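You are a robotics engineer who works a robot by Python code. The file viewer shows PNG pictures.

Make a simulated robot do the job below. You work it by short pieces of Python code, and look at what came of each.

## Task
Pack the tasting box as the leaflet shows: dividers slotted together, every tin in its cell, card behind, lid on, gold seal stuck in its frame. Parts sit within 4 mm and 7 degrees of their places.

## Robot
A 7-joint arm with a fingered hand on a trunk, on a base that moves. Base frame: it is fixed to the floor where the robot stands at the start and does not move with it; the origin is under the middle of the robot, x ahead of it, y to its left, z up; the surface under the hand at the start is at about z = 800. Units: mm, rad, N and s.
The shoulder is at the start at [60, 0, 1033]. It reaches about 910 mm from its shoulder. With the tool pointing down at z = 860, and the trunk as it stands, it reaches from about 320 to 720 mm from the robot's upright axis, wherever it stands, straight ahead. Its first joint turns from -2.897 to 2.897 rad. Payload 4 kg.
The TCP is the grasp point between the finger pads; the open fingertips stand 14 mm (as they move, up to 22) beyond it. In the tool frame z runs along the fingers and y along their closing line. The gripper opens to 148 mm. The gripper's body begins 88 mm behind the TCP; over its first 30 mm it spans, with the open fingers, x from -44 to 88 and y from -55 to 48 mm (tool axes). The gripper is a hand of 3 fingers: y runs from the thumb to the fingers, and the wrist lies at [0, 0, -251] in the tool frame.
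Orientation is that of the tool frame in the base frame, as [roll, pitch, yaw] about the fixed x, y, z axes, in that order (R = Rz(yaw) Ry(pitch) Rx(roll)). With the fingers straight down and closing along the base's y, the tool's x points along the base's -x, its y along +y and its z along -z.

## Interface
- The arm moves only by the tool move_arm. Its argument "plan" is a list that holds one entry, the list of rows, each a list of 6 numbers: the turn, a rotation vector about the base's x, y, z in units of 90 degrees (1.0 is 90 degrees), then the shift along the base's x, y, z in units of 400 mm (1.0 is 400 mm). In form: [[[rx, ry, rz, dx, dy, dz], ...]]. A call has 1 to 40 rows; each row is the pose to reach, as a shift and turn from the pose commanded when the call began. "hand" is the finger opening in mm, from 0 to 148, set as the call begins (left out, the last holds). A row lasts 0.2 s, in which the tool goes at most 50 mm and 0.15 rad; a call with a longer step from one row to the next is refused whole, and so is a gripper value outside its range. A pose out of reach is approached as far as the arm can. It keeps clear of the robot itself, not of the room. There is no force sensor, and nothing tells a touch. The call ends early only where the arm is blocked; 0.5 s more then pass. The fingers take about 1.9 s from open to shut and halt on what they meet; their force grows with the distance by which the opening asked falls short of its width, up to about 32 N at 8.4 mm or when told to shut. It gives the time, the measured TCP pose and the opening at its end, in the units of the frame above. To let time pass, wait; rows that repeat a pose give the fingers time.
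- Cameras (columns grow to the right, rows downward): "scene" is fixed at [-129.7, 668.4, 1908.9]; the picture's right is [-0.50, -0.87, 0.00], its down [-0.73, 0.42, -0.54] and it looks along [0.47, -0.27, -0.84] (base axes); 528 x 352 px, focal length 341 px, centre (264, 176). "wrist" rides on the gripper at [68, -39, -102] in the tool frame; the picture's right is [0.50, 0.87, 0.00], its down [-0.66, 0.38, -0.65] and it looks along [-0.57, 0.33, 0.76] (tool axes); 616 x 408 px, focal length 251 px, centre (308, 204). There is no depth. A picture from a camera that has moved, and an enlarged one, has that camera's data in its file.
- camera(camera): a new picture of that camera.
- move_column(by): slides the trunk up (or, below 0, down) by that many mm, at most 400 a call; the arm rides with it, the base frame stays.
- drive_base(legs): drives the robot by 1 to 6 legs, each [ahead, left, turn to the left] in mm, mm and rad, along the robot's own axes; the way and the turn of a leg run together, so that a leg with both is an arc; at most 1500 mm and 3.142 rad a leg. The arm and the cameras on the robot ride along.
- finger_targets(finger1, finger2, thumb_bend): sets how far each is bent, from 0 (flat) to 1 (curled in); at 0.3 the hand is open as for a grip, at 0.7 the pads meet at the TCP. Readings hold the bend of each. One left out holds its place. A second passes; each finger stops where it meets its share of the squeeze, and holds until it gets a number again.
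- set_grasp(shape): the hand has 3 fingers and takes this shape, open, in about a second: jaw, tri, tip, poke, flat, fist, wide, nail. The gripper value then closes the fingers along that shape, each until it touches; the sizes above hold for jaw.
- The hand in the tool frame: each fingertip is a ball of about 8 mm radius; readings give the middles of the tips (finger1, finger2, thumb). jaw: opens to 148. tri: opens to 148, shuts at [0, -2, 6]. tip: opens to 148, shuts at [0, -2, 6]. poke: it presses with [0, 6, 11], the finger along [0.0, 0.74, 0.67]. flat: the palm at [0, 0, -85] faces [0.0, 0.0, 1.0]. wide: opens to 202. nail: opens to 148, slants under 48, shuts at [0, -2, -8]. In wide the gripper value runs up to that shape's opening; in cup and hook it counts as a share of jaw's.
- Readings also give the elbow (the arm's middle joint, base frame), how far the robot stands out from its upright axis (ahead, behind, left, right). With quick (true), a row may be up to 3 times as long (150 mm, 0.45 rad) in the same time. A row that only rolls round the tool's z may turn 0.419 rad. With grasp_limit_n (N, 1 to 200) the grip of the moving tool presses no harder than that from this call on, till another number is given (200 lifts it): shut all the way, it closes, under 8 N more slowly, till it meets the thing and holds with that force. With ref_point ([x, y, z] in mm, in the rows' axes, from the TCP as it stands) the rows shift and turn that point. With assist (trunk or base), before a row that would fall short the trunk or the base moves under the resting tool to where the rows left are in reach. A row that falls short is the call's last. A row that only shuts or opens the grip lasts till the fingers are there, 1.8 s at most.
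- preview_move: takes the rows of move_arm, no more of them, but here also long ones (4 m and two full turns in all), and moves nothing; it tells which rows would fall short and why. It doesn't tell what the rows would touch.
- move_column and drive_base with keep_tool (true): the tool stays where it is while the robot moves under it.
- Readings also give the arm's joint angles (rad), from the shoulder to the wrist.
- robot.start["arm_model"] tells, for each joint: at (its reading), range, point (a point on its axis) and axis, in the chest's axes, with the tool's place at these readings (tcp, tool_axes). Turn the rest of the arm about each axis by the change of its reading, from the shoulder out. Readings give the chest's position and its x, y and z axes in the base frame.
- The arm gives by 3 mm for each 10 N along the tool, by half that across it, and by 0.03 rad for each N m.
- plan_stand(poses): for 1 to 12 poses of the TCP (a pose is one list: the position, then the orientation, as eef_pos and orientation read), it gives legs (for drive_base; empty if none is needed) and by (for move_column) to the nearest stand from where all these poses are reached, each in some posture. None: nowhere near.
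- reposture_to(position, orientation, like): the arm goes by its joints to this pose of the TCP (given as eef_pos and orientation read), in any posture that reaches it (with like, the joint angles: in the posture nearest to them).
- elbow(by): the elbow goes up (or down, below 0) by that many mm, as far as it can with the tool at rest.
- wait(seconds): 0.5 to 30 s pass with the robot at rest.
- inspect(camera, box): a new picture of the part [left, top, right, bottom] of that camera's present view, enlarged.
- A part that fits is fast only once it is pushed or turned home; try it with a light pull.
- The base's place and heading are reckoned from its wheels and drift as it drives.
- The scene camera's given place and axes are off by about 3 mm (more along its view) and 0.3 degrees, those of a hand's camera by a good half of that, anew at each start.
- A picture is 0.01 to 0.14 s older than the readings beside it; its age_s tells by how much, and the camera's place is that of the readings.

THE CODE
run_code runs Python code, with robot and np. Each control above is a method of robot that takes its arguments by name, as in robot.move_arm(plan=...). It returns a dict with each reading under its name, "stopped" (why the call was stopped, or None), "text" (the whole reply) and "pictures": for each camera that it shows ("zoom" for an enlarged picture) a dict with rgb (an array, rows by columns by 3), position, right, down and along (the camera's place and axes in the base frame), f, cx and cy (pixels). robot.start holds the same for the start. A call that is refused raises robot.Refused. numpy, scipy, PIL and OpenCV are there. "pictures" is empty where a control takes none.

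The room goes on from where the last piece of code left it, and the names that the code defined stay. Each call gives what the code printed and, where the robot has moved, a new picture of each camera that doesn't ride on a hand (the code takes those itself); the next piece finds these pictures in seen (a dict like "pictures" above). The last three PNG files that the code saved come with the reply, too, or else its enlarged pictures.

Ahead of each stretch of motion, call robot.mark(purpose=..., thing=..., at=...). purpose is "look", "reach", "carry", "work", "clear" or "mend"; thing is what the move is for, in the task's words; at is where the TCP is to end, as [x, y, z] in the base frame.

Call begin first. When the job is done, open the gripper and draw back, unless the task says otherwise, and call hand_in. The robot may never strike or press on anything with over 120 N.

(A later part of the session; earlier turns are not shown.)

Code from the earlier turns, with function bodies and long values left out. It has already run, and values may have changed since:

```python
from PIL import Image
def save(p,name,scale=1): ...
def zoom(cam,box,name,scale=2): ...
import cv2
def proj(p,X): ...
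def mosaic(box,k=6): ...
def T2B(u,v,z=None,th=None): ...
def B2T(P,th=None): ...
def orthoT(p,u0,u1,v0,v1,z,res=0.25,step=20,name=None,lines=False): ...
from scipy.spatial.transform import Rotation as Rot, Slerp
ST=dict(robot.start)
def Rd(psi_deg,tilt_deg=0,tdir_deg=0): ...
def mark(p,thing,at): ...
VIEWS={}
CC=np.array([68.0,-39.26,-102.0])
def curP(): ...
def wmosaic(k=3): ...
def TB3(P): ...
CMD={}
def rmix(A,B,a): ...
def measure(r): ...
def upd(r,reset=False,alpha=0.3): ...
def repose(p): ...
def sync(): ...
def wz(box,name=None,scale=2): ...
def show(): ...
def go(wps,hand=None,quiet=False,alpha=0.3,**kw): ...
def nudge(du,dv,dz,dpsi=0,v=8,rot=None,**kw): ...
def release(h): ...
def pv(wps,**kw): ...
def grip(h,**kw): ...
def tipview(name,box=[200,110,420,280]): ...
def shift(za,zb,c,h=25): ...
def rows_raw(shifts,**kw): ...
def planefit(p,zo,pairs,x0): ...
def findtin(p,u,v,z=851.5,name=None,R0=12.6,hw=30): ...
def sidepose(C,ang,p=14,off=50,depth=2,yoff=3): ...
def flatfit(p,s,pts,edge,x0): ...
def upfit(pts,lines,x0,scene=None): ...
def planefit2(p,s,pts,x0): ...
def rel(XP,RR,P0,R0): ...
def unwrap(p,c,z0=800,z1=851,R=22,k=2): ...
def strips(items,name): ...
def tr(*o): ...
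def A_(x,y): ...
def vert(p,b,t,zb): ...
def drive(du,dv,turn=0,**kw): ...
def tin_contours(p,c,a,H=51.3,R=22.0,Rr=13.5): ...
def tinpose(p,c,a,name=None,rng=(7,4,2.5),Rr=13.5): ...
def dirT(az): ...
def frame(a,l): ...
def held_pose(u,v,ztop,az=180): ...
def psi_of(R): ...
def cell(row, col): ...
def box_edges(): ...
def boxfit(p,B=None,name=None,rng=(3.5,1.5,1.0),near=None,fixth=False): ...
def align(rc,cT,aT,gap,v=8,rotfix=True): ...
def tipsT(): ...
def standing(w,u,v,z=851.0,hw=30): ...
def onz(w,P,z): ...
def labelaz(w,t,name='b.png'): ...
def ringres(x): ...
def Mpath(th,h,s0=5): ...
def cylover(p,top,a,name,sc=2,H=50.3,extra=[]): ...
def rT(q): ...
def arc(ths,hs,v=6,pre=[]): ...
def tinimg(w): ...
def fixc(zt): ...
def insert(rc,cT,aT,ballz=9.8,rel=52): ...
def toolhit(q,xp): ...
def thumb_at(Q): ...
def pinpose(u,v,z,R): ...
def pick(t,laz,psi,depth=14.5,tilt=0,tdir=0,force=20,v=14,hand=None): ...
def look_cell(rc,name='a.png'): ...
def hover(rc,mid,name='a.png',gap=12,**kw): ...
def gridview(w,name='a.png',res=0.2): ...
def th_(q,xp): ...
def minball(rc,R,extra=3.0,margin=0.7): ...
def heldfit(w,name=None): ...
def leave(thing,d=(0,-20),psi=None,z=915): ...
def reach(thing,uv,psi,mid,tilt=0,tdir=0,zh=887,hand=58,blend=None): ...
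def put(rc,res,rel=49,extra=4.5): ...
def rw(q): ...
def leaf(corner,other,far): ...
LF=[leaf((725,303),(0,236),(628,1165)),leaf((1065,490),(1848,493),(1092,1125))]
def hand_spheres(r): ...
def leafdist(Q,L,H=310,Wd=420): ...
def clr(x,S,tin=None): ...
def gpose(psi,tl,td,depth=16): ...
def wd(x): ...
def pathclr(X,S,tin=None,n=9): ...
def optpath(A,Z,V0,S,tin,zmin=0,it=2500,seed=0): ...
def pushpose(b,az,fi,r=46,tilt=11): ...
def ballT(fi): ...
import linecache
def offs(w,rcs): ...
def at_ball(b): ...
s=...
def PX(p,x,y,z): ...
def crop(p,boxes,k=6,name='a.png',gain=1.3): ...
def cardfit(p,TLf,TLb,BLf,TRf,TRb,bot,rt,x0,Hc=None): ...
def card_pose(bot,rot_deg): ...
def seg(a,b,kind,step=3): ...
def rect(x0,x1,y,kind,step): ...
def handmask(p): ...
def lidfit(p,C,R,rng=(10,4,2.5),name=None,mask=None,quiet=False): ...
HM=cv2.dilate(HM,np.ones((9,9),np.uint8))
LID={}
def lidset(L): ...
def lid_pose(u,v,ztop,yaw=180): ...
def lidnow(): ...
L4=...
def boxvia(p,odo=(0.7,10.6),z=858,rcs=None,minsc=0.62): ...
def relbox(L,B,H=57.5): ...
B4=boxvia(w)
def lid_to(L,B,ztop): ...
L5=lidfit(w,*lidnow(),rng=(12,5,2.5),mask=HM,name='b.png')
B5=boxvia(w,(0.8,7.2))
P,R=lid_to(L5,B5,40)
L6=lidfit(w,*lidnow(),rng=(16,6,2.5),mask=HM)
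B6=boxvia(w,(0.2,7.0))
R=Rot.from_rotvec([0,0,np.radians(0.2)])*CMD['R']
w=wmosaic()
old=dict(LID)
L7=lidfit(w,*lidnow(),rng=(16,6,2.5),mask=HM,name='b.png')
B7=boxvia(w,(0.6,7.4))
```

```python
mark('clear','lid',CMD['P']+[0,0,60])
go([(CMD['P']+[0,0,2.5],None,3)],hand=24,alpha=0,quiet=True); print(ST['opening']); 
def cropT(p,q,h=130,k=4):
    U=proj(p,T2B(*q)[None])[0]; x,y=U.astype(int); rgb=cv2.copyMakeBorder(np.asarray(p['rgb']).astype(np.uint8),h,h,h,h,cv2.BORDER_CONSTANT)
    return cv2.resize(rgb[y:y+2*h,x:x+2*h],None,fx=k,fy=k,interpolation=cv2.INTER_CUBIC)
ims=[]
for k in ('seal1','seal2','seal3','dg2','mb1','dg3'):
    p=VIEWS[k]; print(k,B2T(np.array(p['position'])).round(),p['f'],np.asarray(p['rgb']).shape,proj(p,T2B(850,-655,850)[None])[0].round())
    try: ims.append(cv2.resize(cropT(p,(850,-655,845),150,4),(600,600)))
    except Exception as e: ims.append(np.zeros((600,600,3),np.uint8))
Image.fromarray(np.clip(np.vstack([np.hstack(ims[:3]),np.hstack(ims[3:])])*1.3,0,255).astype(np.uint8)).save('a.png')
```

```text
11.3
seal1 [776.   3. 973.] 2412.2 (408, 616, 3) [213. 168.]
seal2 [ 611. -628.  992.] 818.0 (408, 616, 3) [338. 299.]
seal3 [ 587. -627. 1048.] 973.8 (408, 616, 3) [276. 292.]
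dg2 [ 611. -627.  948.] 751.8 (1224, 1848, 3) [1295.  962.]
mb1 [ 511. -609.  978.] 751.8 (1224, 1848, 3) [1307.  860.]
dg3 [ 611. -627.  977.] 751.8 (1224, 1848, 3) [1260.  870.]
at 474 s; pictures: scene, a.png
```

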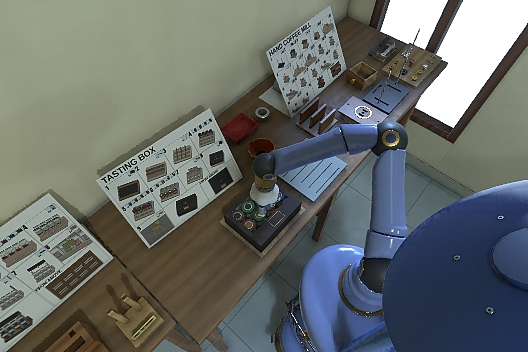

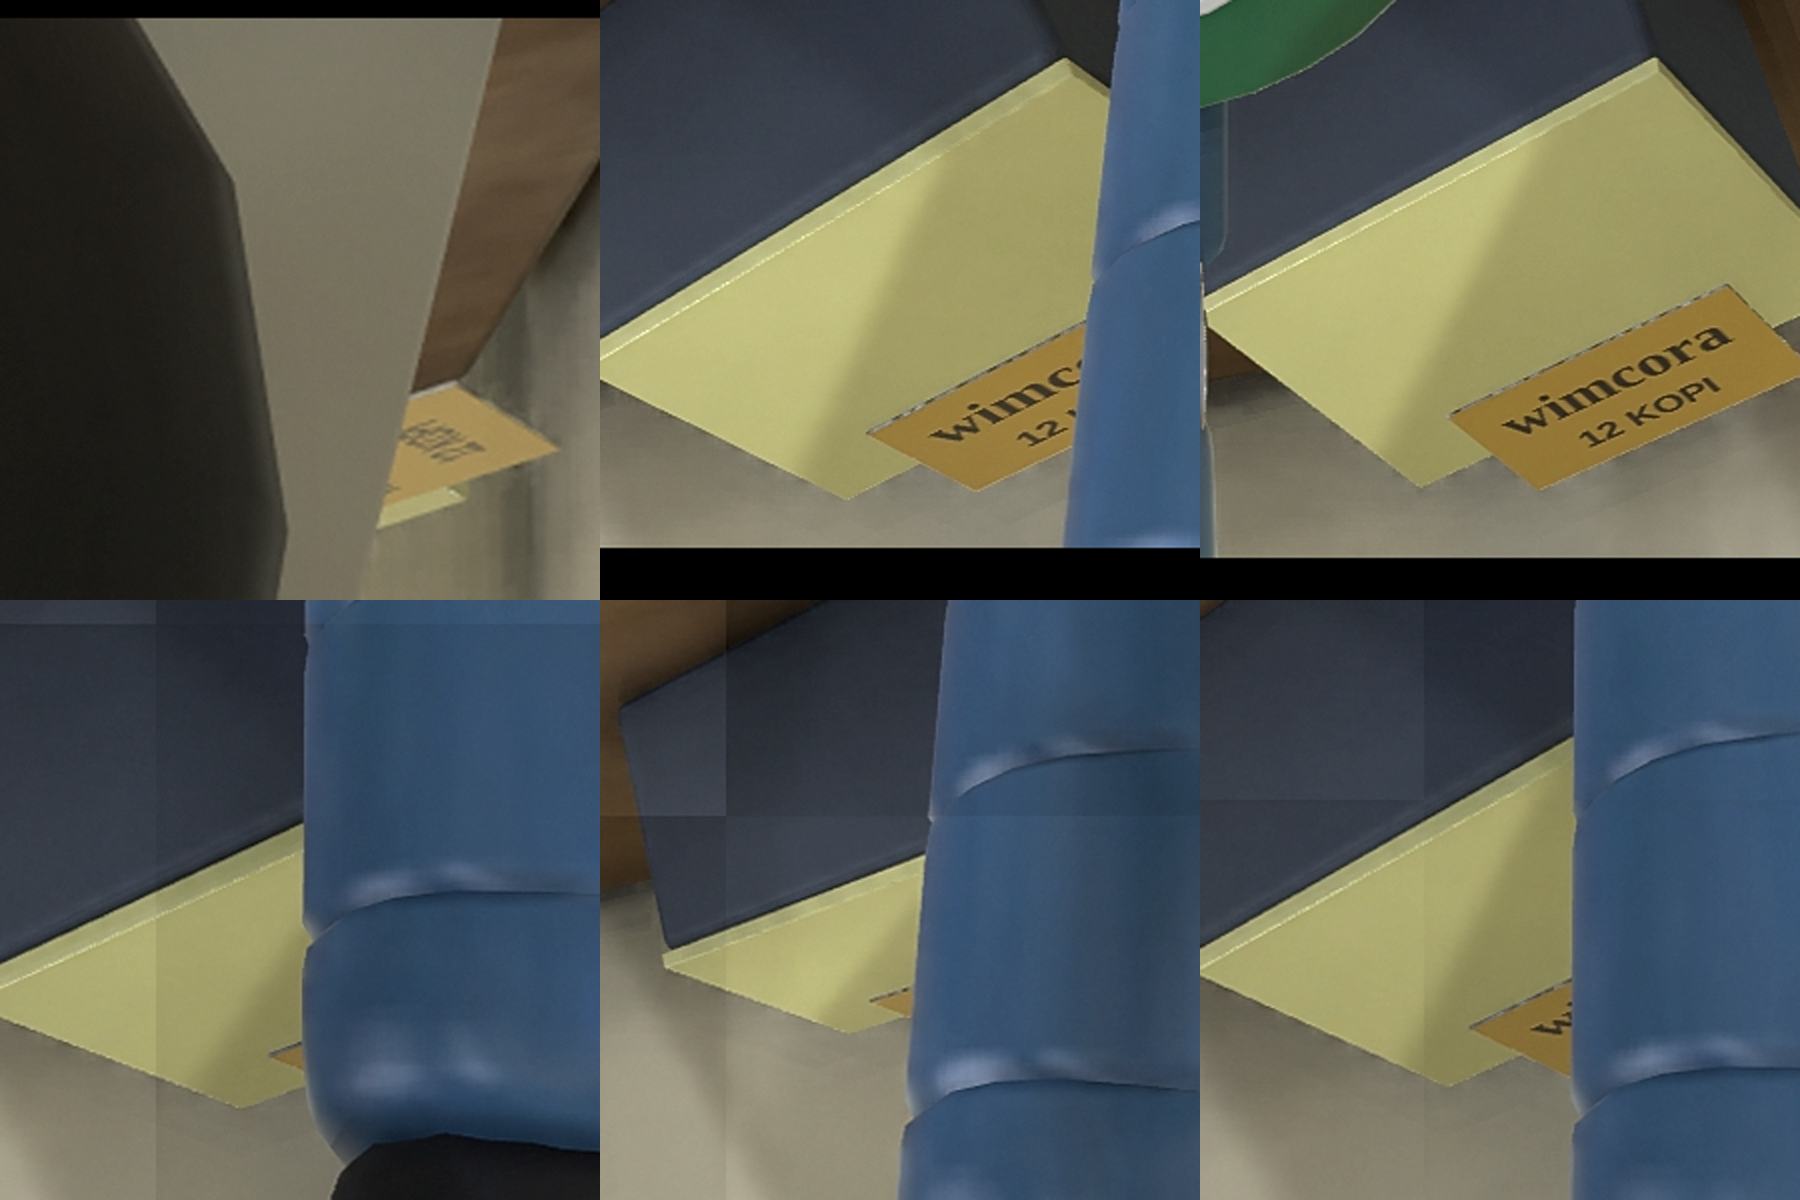

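```python
print(list(VIEWS)); print(LF)
save(VIEWS['dg4'],'a.png',1) if 'dg4' in VIEWS else None
save(VIEWS['dg1'],'b.png',1); save(VIEWS['db2'],'c.png',1)
```

```text
['w1', 'w2', 'w3', 'w4', 'w5', 'w6', 'w7', 'w9', 'w10', 'w11', 'w12', 'w13', 'w14', 'w15', 'w16', 'w17', 'w18', 'w19', 'w20', 'w21', 'w22', 'w23', 'db1', 'db2', 'seal1', 'db3', 'db4', 'db5', 'dr1', 'dr2', 'dr3', 'dr4', 'dbr1', 'dbr2', 'dr5', 'dr6', 'last', 'dg1', 'seal2', 'dg2', 'dg3', 'dg4', 'seal3', 'mb1', 'lr1', 'lg1', 'lb1', 'ov1', 'ov2', 'n1', 'c1', 'c2', 'c3', 'c4', 'c5', 'c6', 'l1', 'l2', 'l3', 'l4', 'l5', 'l6', 'l7']
[(array([658.68, 624.54, 802.  ]), array([-0.10222509, -0.99476129,  0.        ]), array([ 0.49272853, -0.05063448,  0.86870867])), (array([722.81, 723.67, 802.  ]), array([0.01132452, 0.99993588, 0.        ]), array([ 0.48120636, -0.00544978,  0.87659041]))]
at 474 s; pictures: a.png, b.png, c.png
```

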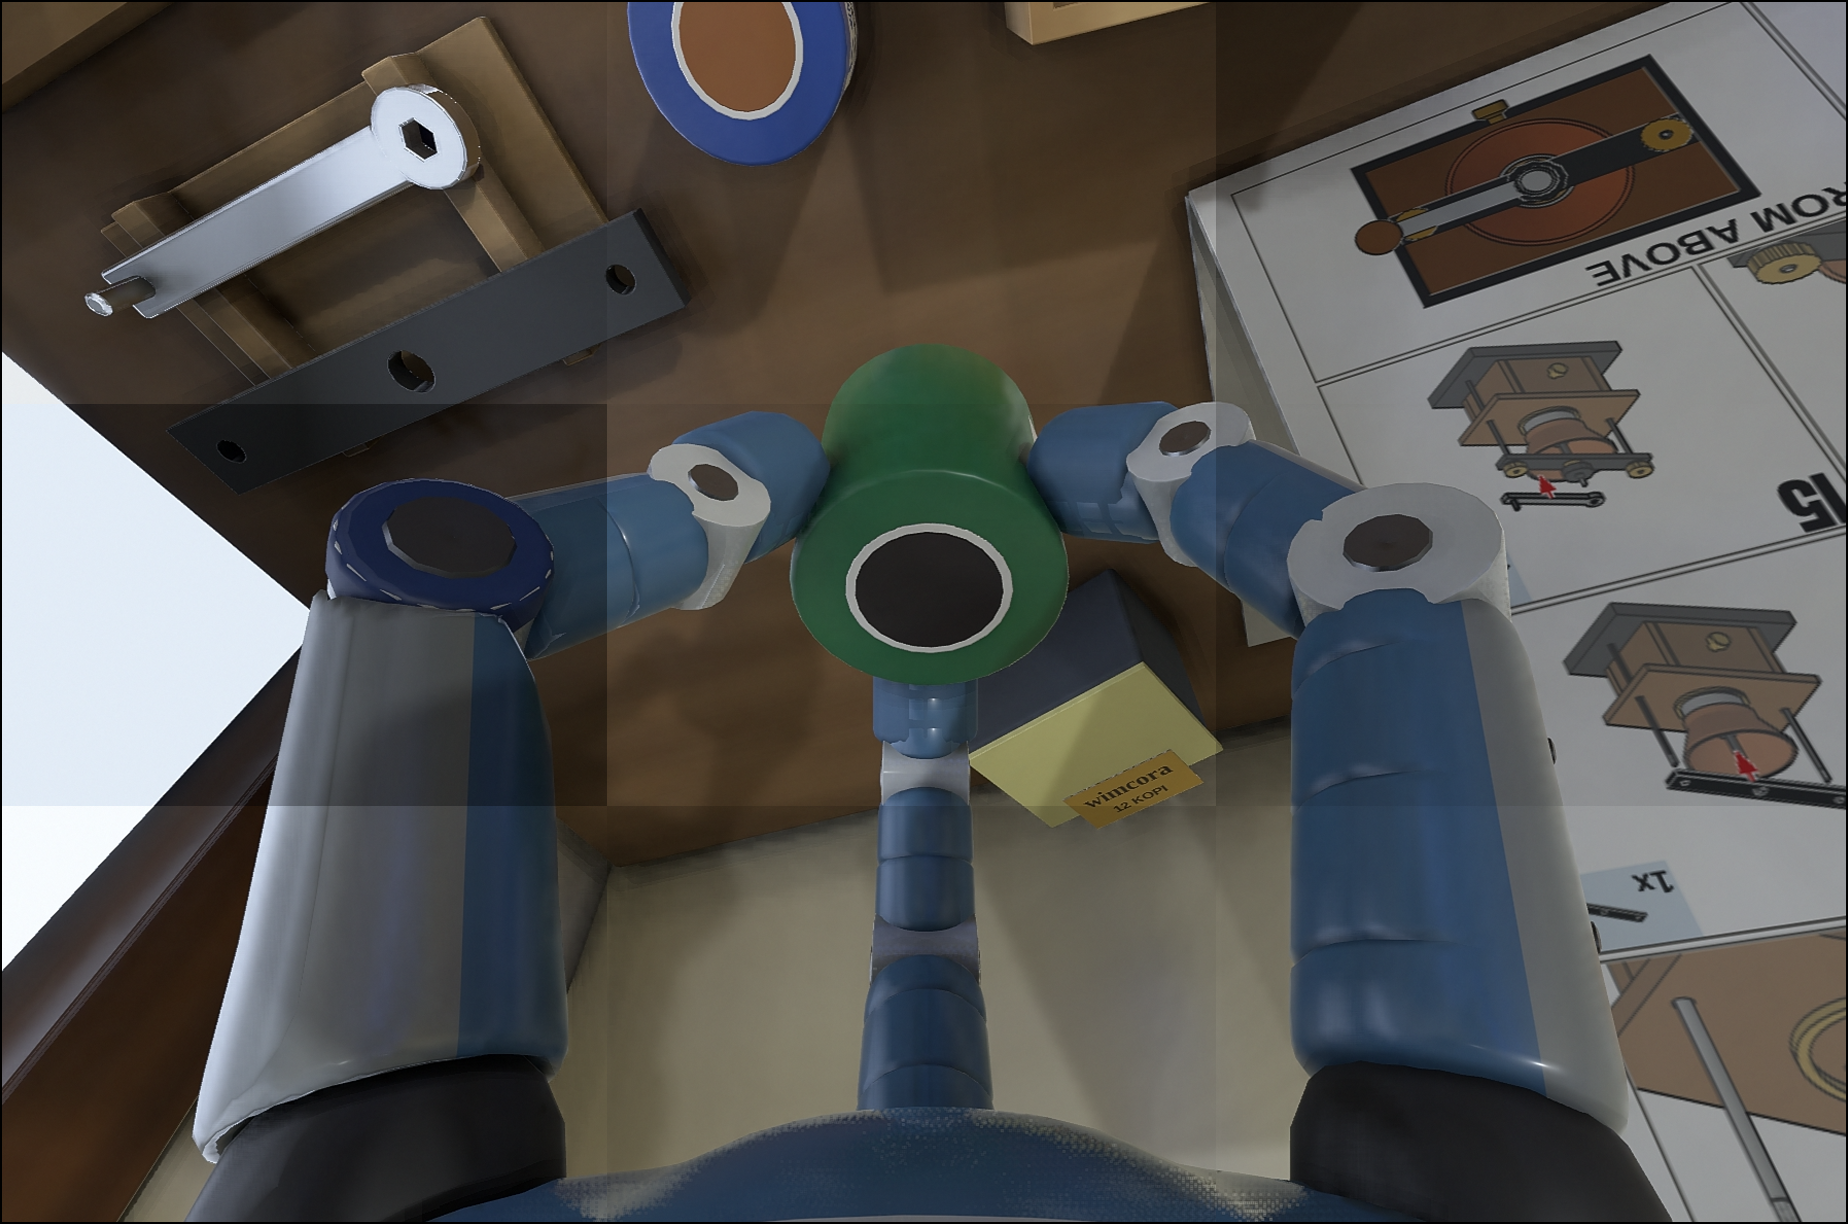

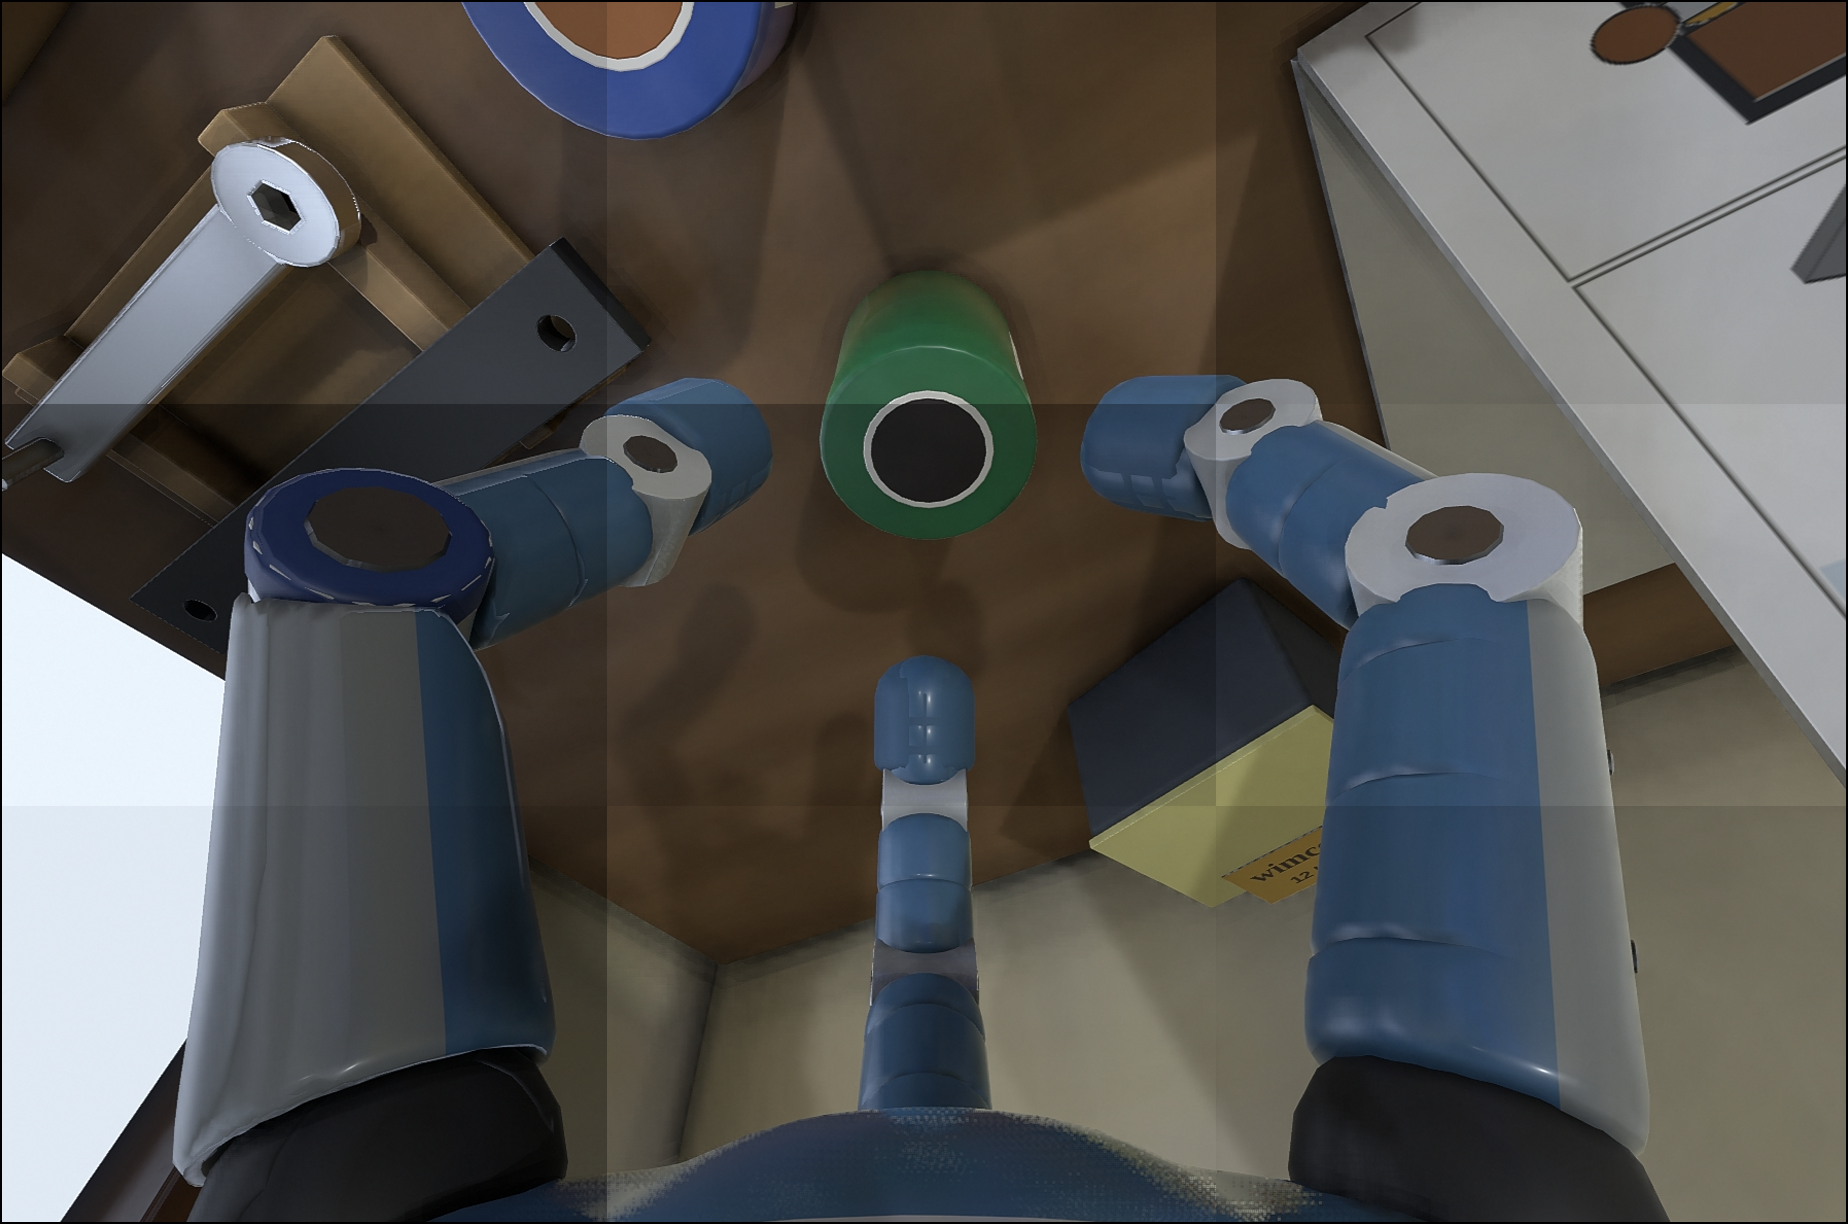

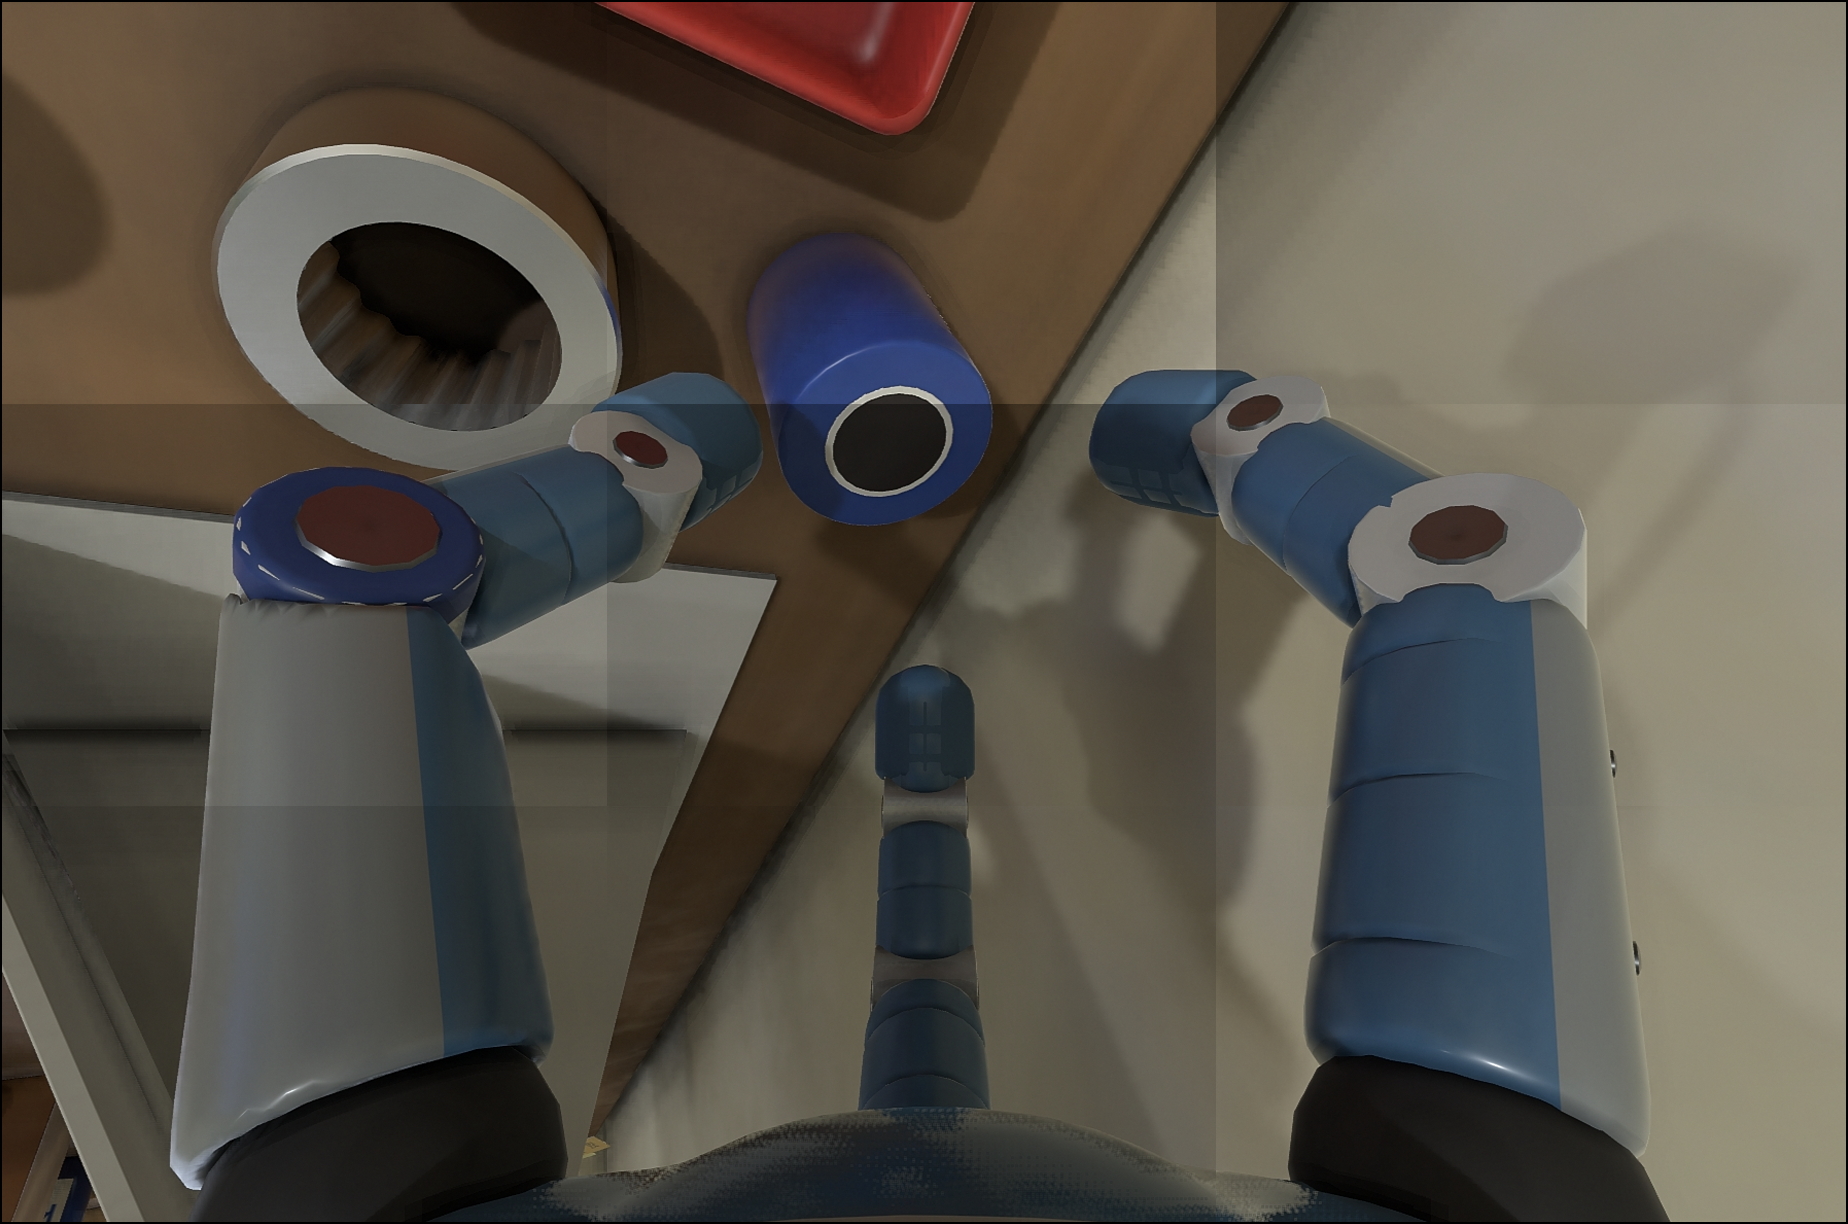

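```python
p=VIEWS['dg4']
print('wall',[PX(p,*q,801).round(0)[:2] for q in ((610,866),(860,818),(1232,736),(1288,718))])
p1=VIEWS['dg1']; print('wall',[PX(p1,*q,801).round(0)[:2] for q in ((718,965),(860,920),(1000,876),(1620,682),(1735,648))])
print('backing',[PX(p,*q,860).round(1)[:2] for q in ((970,759),(1143,665),(1222,748),(1051,827))])
print('seal',[PX(p,*q,860.5).round(1)[:2] for q in ((1063,800),(1169,750),(1204,782),(1097,829))])
print('foot',PX(p,1111,568,801).round(1),'leaflet',PX(p,1189,194,802).round(),PX(p,1248,646,802).round())
r=robot.camera(camera='wrist'); print({k:r[k] for k in r if k in('opening','fingertips','trunk travel left (down, up)','stands out')})
def sealpose(mid,az,tilt,r=39.3):
    """thumb and finger1 tips' middle at mid; az = direction from the hand's axis toward that middle"""
    R=Rd(az-120,tilt,az); m=np.array([0.866*r/2,-r/4,6.0]); return TB3(np.array(mid,float))-R.apply(m),R
P,R=sealpose([871.5,-637,859],20,24); print(B2T(P),psi_of(R),'wrist',B2T(P+R.apply([0,0,-251])).round(),'cam',B2T(P+R.apply(CC)).round())
def e(R): return [float(a) for a in R.as_euler('xyz')]
print(robot.plan_stand(poses=[[*map(float,P),*e(R)]])['text'])
```

```text
wall [array([ 906., -955.]), array([ 915., -792.]), array([ 918., -588.]), array([ 914., -560.])]
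wall [array([ 907., -952.]), array([ 908., -855.]), array([ 909., -774.]), array([ 913., -520.]), array([ 914., -486.])]
backing [array([ 816.1, -695.2]), array([ 788.6, -621.7]), array([ 845.3, -601.3]), array([ 873.4, -677.4])]
seal [array([ 855.3, -667.5]), array([ 838.4, -620.8]), array([ 864.2, -610.8]), array([ 881.4, -659. ])]
foot [ 790.8 -622.2  801. ] leaflet [ 662. -572.  802.] [ 856. -574.  802.]
{}
[ 852.33863162 -643.97443335  856.48907354] -97.80876536127805 wrist [ 756. -679. 1086.] cam [ 881. -634.  982.]
legs: [[450.0, -600.0, 0.0]]
by: 100.0
at 474 s; pictures: scene
```

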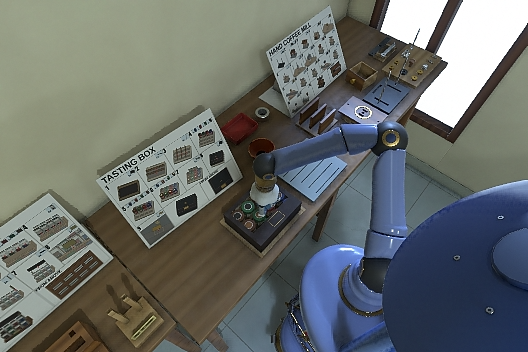

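```python
wps=[(CMD['P']+[0,0,30],Rd(179.5),16),(T2B(470,270,940),Rd(120),30),(T2B(500,250,950),Rd(40),30)]
r=pv(wps,blend=[10,30])
go(wps,hand=78,blend=[10,30])
mark('reach','gold seal',T2B(852,-644,857))
upd(robot.move_column(by=95),reset=True); show(); print(ST['trunk travel left (down, up)'],B2T(np.array(ST['elbow'])).round(),ST['stands out'])
SLID=mosaic([220,170,310,260]); _=orthoT(SLID,345,555,150,395,865,0.2,10,'a.png')
```

```text
22 rows; every row is in reach
fingertips at the last pose, as now bent (base frame): [[386.0, 412.0, 946.0], [405.0, 400.0, 946.0], [382.0, 384.0, 945.0]]
t 478.7 T [499.4 250.1 950.5] err [-0.7  0.1  0.6] psi 40.11 zaxisT [-0.0019 -0.0014 -1.    ] open 77.5 q [0.483, 0.592, 1.037, 1.71, -0.548, 1.166, -0.332] stop None
t 480.4 T [ 499.6  250.7 1044.8] err [0. 0. 0.] psi 40.37 zaxisT [-0.0011 -0.002  -1.    ] open 77.5 q [0.496, 0.604, 1.056, 1.714, -0.567, 1.169, -0.321] stop None
[-563.0, 27.0] [ 206.  149. 1393.] [579.0, 340.0, 340.0, 284.0]
at 480 s; pictures: scene, a.png
```

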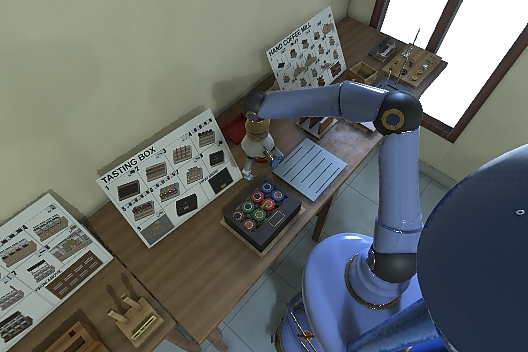

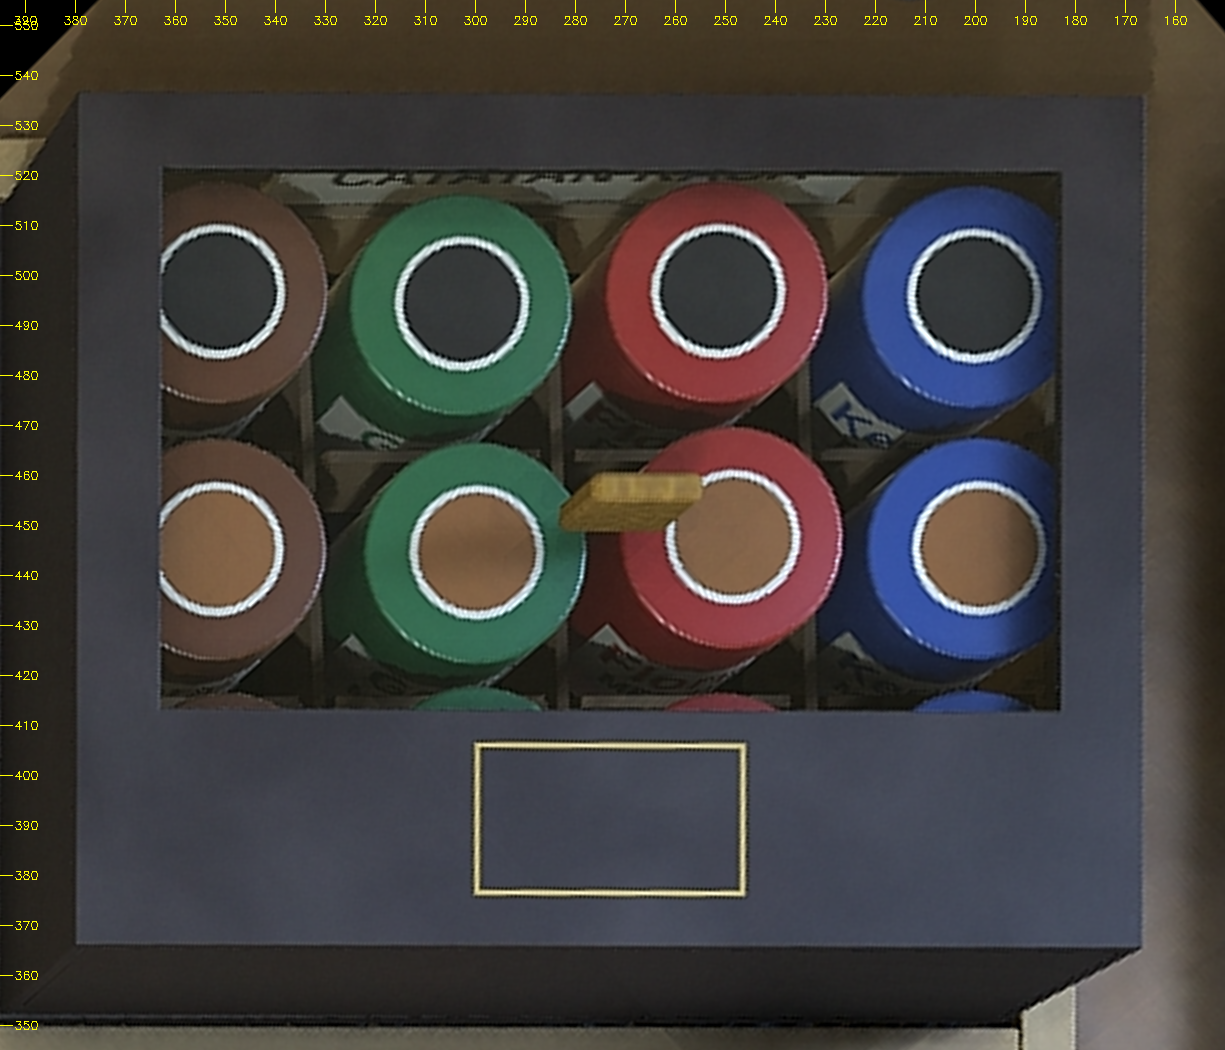

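```python
Zr=zoom('scene',[260,215,460,352],'a.png',2)
def tri(pairs):
    A=np.zeros((3,3)); b=np.zeros(3)
    for p,(x,y) in pairs:
        d=np.array(p['along'])+np.array(p['right'])*(x-p['cx'])/p['f']+np.array(p['down'])*(y-p['cy'])/p['f']; d/=np.linalg.norm(d); M=np.eye(3)-np.outer(d,d); A+=M; b+=M@np.array(p['position'])
    return B2T(np.linalg.solve(A,b))
print('plate right end',tri([(VIEWS['l4'],(1573,540)),(VIEWS['l7'],(1712,655))]).round())
print('plate left end',tri([(VIEWS['l4'],(1415,617)),(VIEWS['l7'],(1510,738))]).round())
save(VIEWS['n1'],'b.png',0.7)
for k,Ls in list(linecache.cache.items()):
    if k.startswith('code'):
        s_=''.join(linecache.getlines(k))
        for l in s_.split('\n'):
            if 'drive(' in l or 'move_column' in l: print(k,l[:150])
```

```text
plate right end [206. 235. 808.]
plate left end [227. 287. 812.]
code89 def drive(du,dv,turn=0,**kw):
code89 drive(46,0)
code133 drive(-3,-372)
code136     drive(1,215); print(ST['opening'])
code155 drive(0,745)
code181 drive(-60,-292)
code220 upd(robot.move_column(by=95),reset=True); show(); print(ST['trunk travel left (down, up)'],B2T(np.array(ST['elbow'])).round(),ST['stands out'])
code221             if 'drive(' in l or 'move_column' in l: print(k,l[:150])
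at 480 s; pictures: a.png, b.png
```

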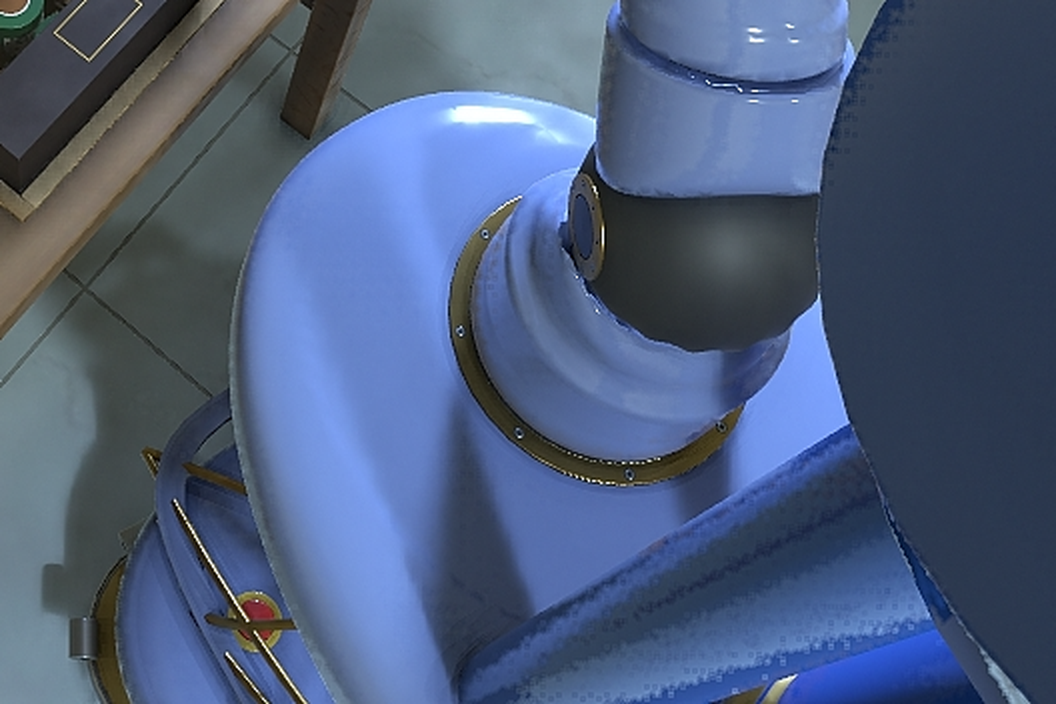

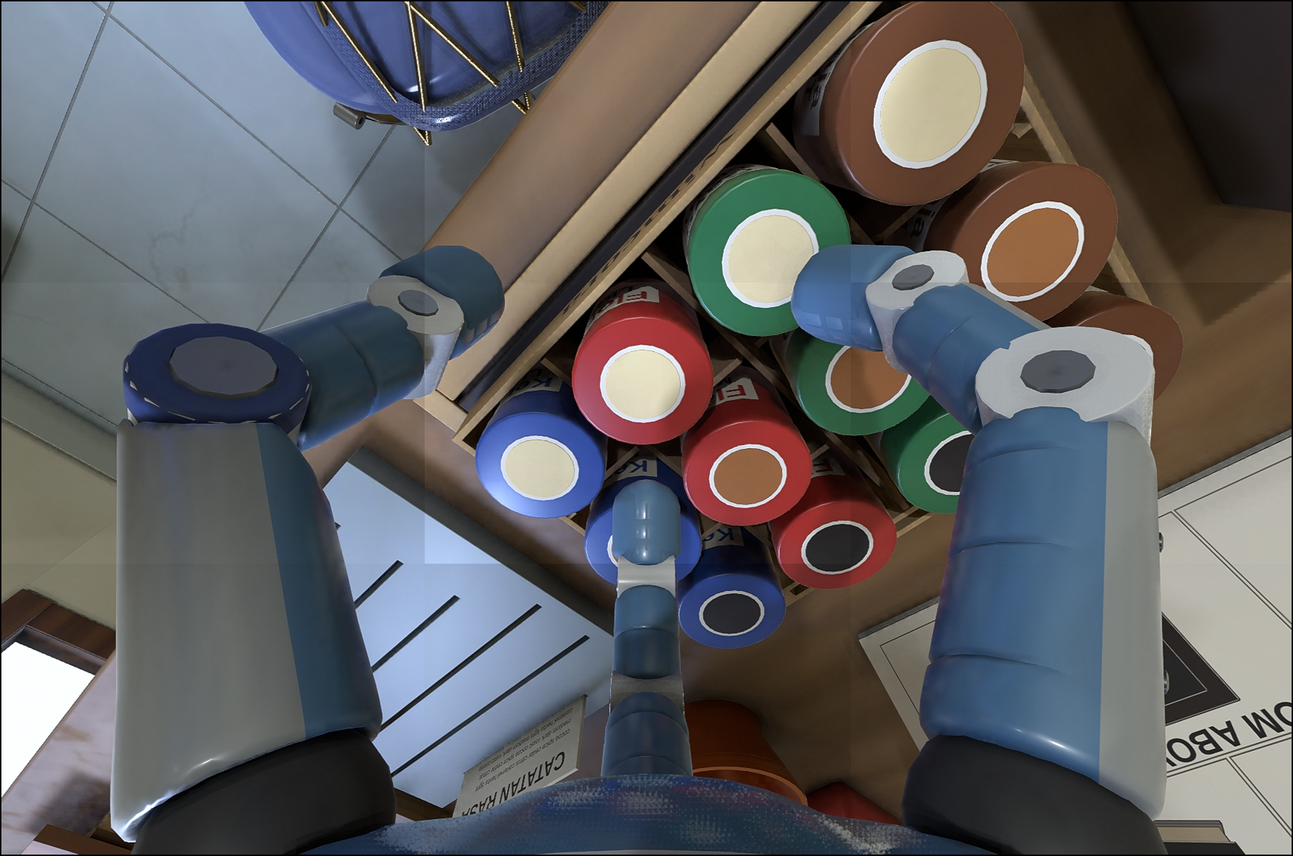

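```python
drive(60,-905)
w=wmosaic(); VIEWS['s1']=w; save(w,'a.png',1); print(ST['stands out'],B2T(np.array(ST['elbow'])).round())
```

```text
stand T [  43.1 -591.9] heading -20.43 stop None
t 485.0 T [ 555.3 -653.9 1045.8] err [0. 0. 0.] psi 39.45 zaxisT [ 0.      0.0006 -1.    ] open 77.5 q [0.496, 0.604, 1.058, 1.714, -0.565, 1.169, -0.323] stop None
[579.0, 350.0, 340.0, 310.0] [ 261. -749. 1397.]
at 485 s; pictures: scene, a.png
```

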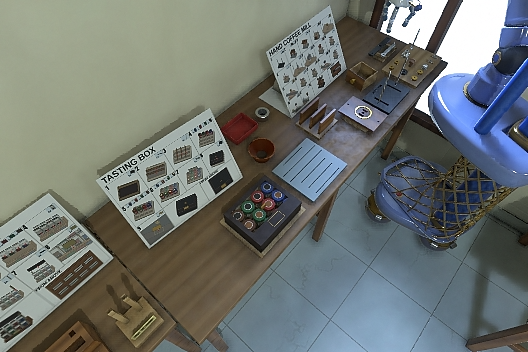

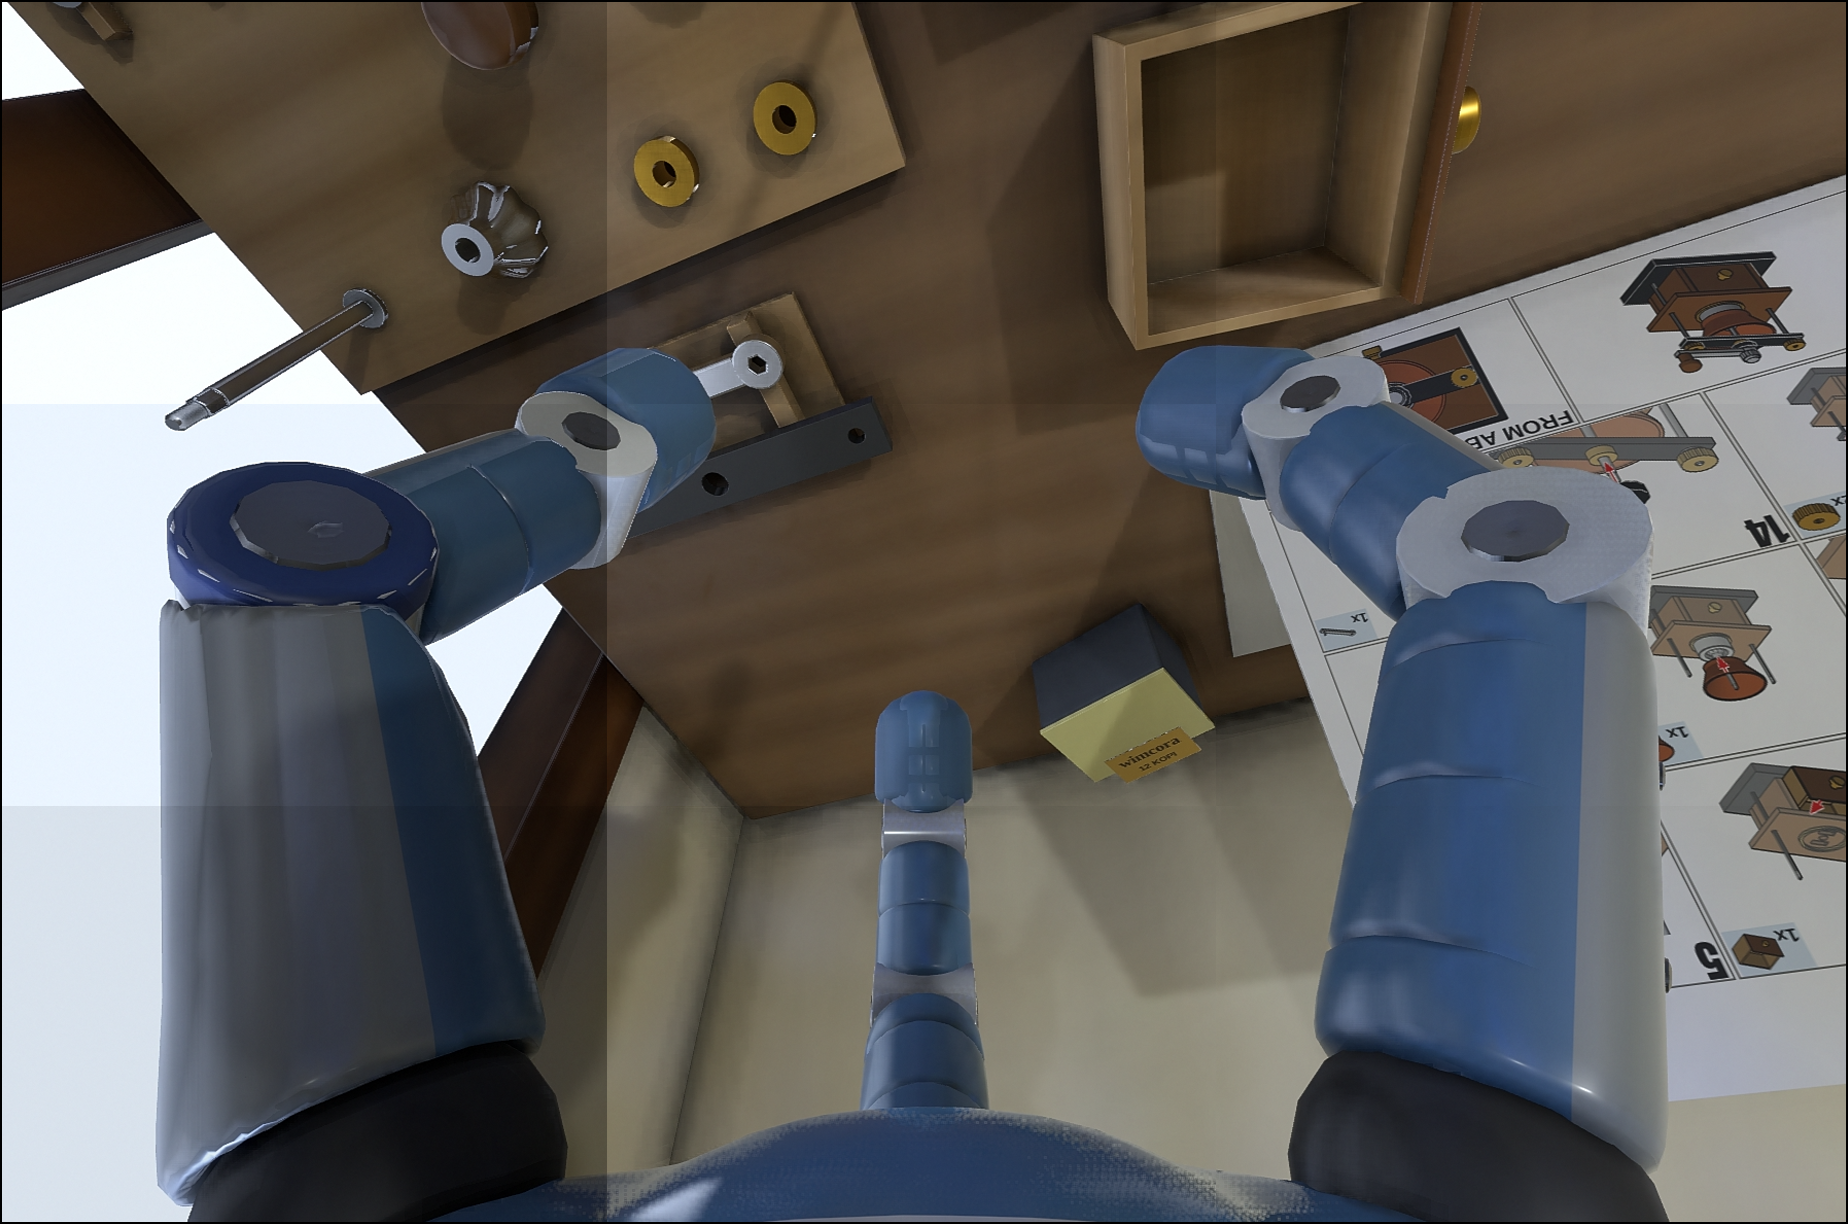

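```python
p=w
zs=wz([335,190,425,270],'a.png',2); VIEWS['s1z']=zs
print('wall',[PX(p,*q,801).round(0)[:2] for q in ((750,819),(870,796),(1000,766),(1215,716),(1305,697))])
print('leaflet base',PX(p,1232,657,802).round(),PX(p,1211,490,802).round())
print('foot',PX(p,1139,602,801).round(1),PX(p,1032,662,801).round(1))
_=orthoT(zs,770,900,-720,-580,860,0.125,10,'b.png')
```

```text
wall [array([ 916., -938.]), array([ 922., -836.]), array([ 922., -732.]), array([ 921., -577.]), array([ 923., -518.])]
leaflet base [ 866. -560.  802.] [ 734. -558.  802.]
foot [ 799.7 -607.5  801. ] [ 825.9 -681.2  801. ]
at 485 s; pictures: a.png, b.png
```

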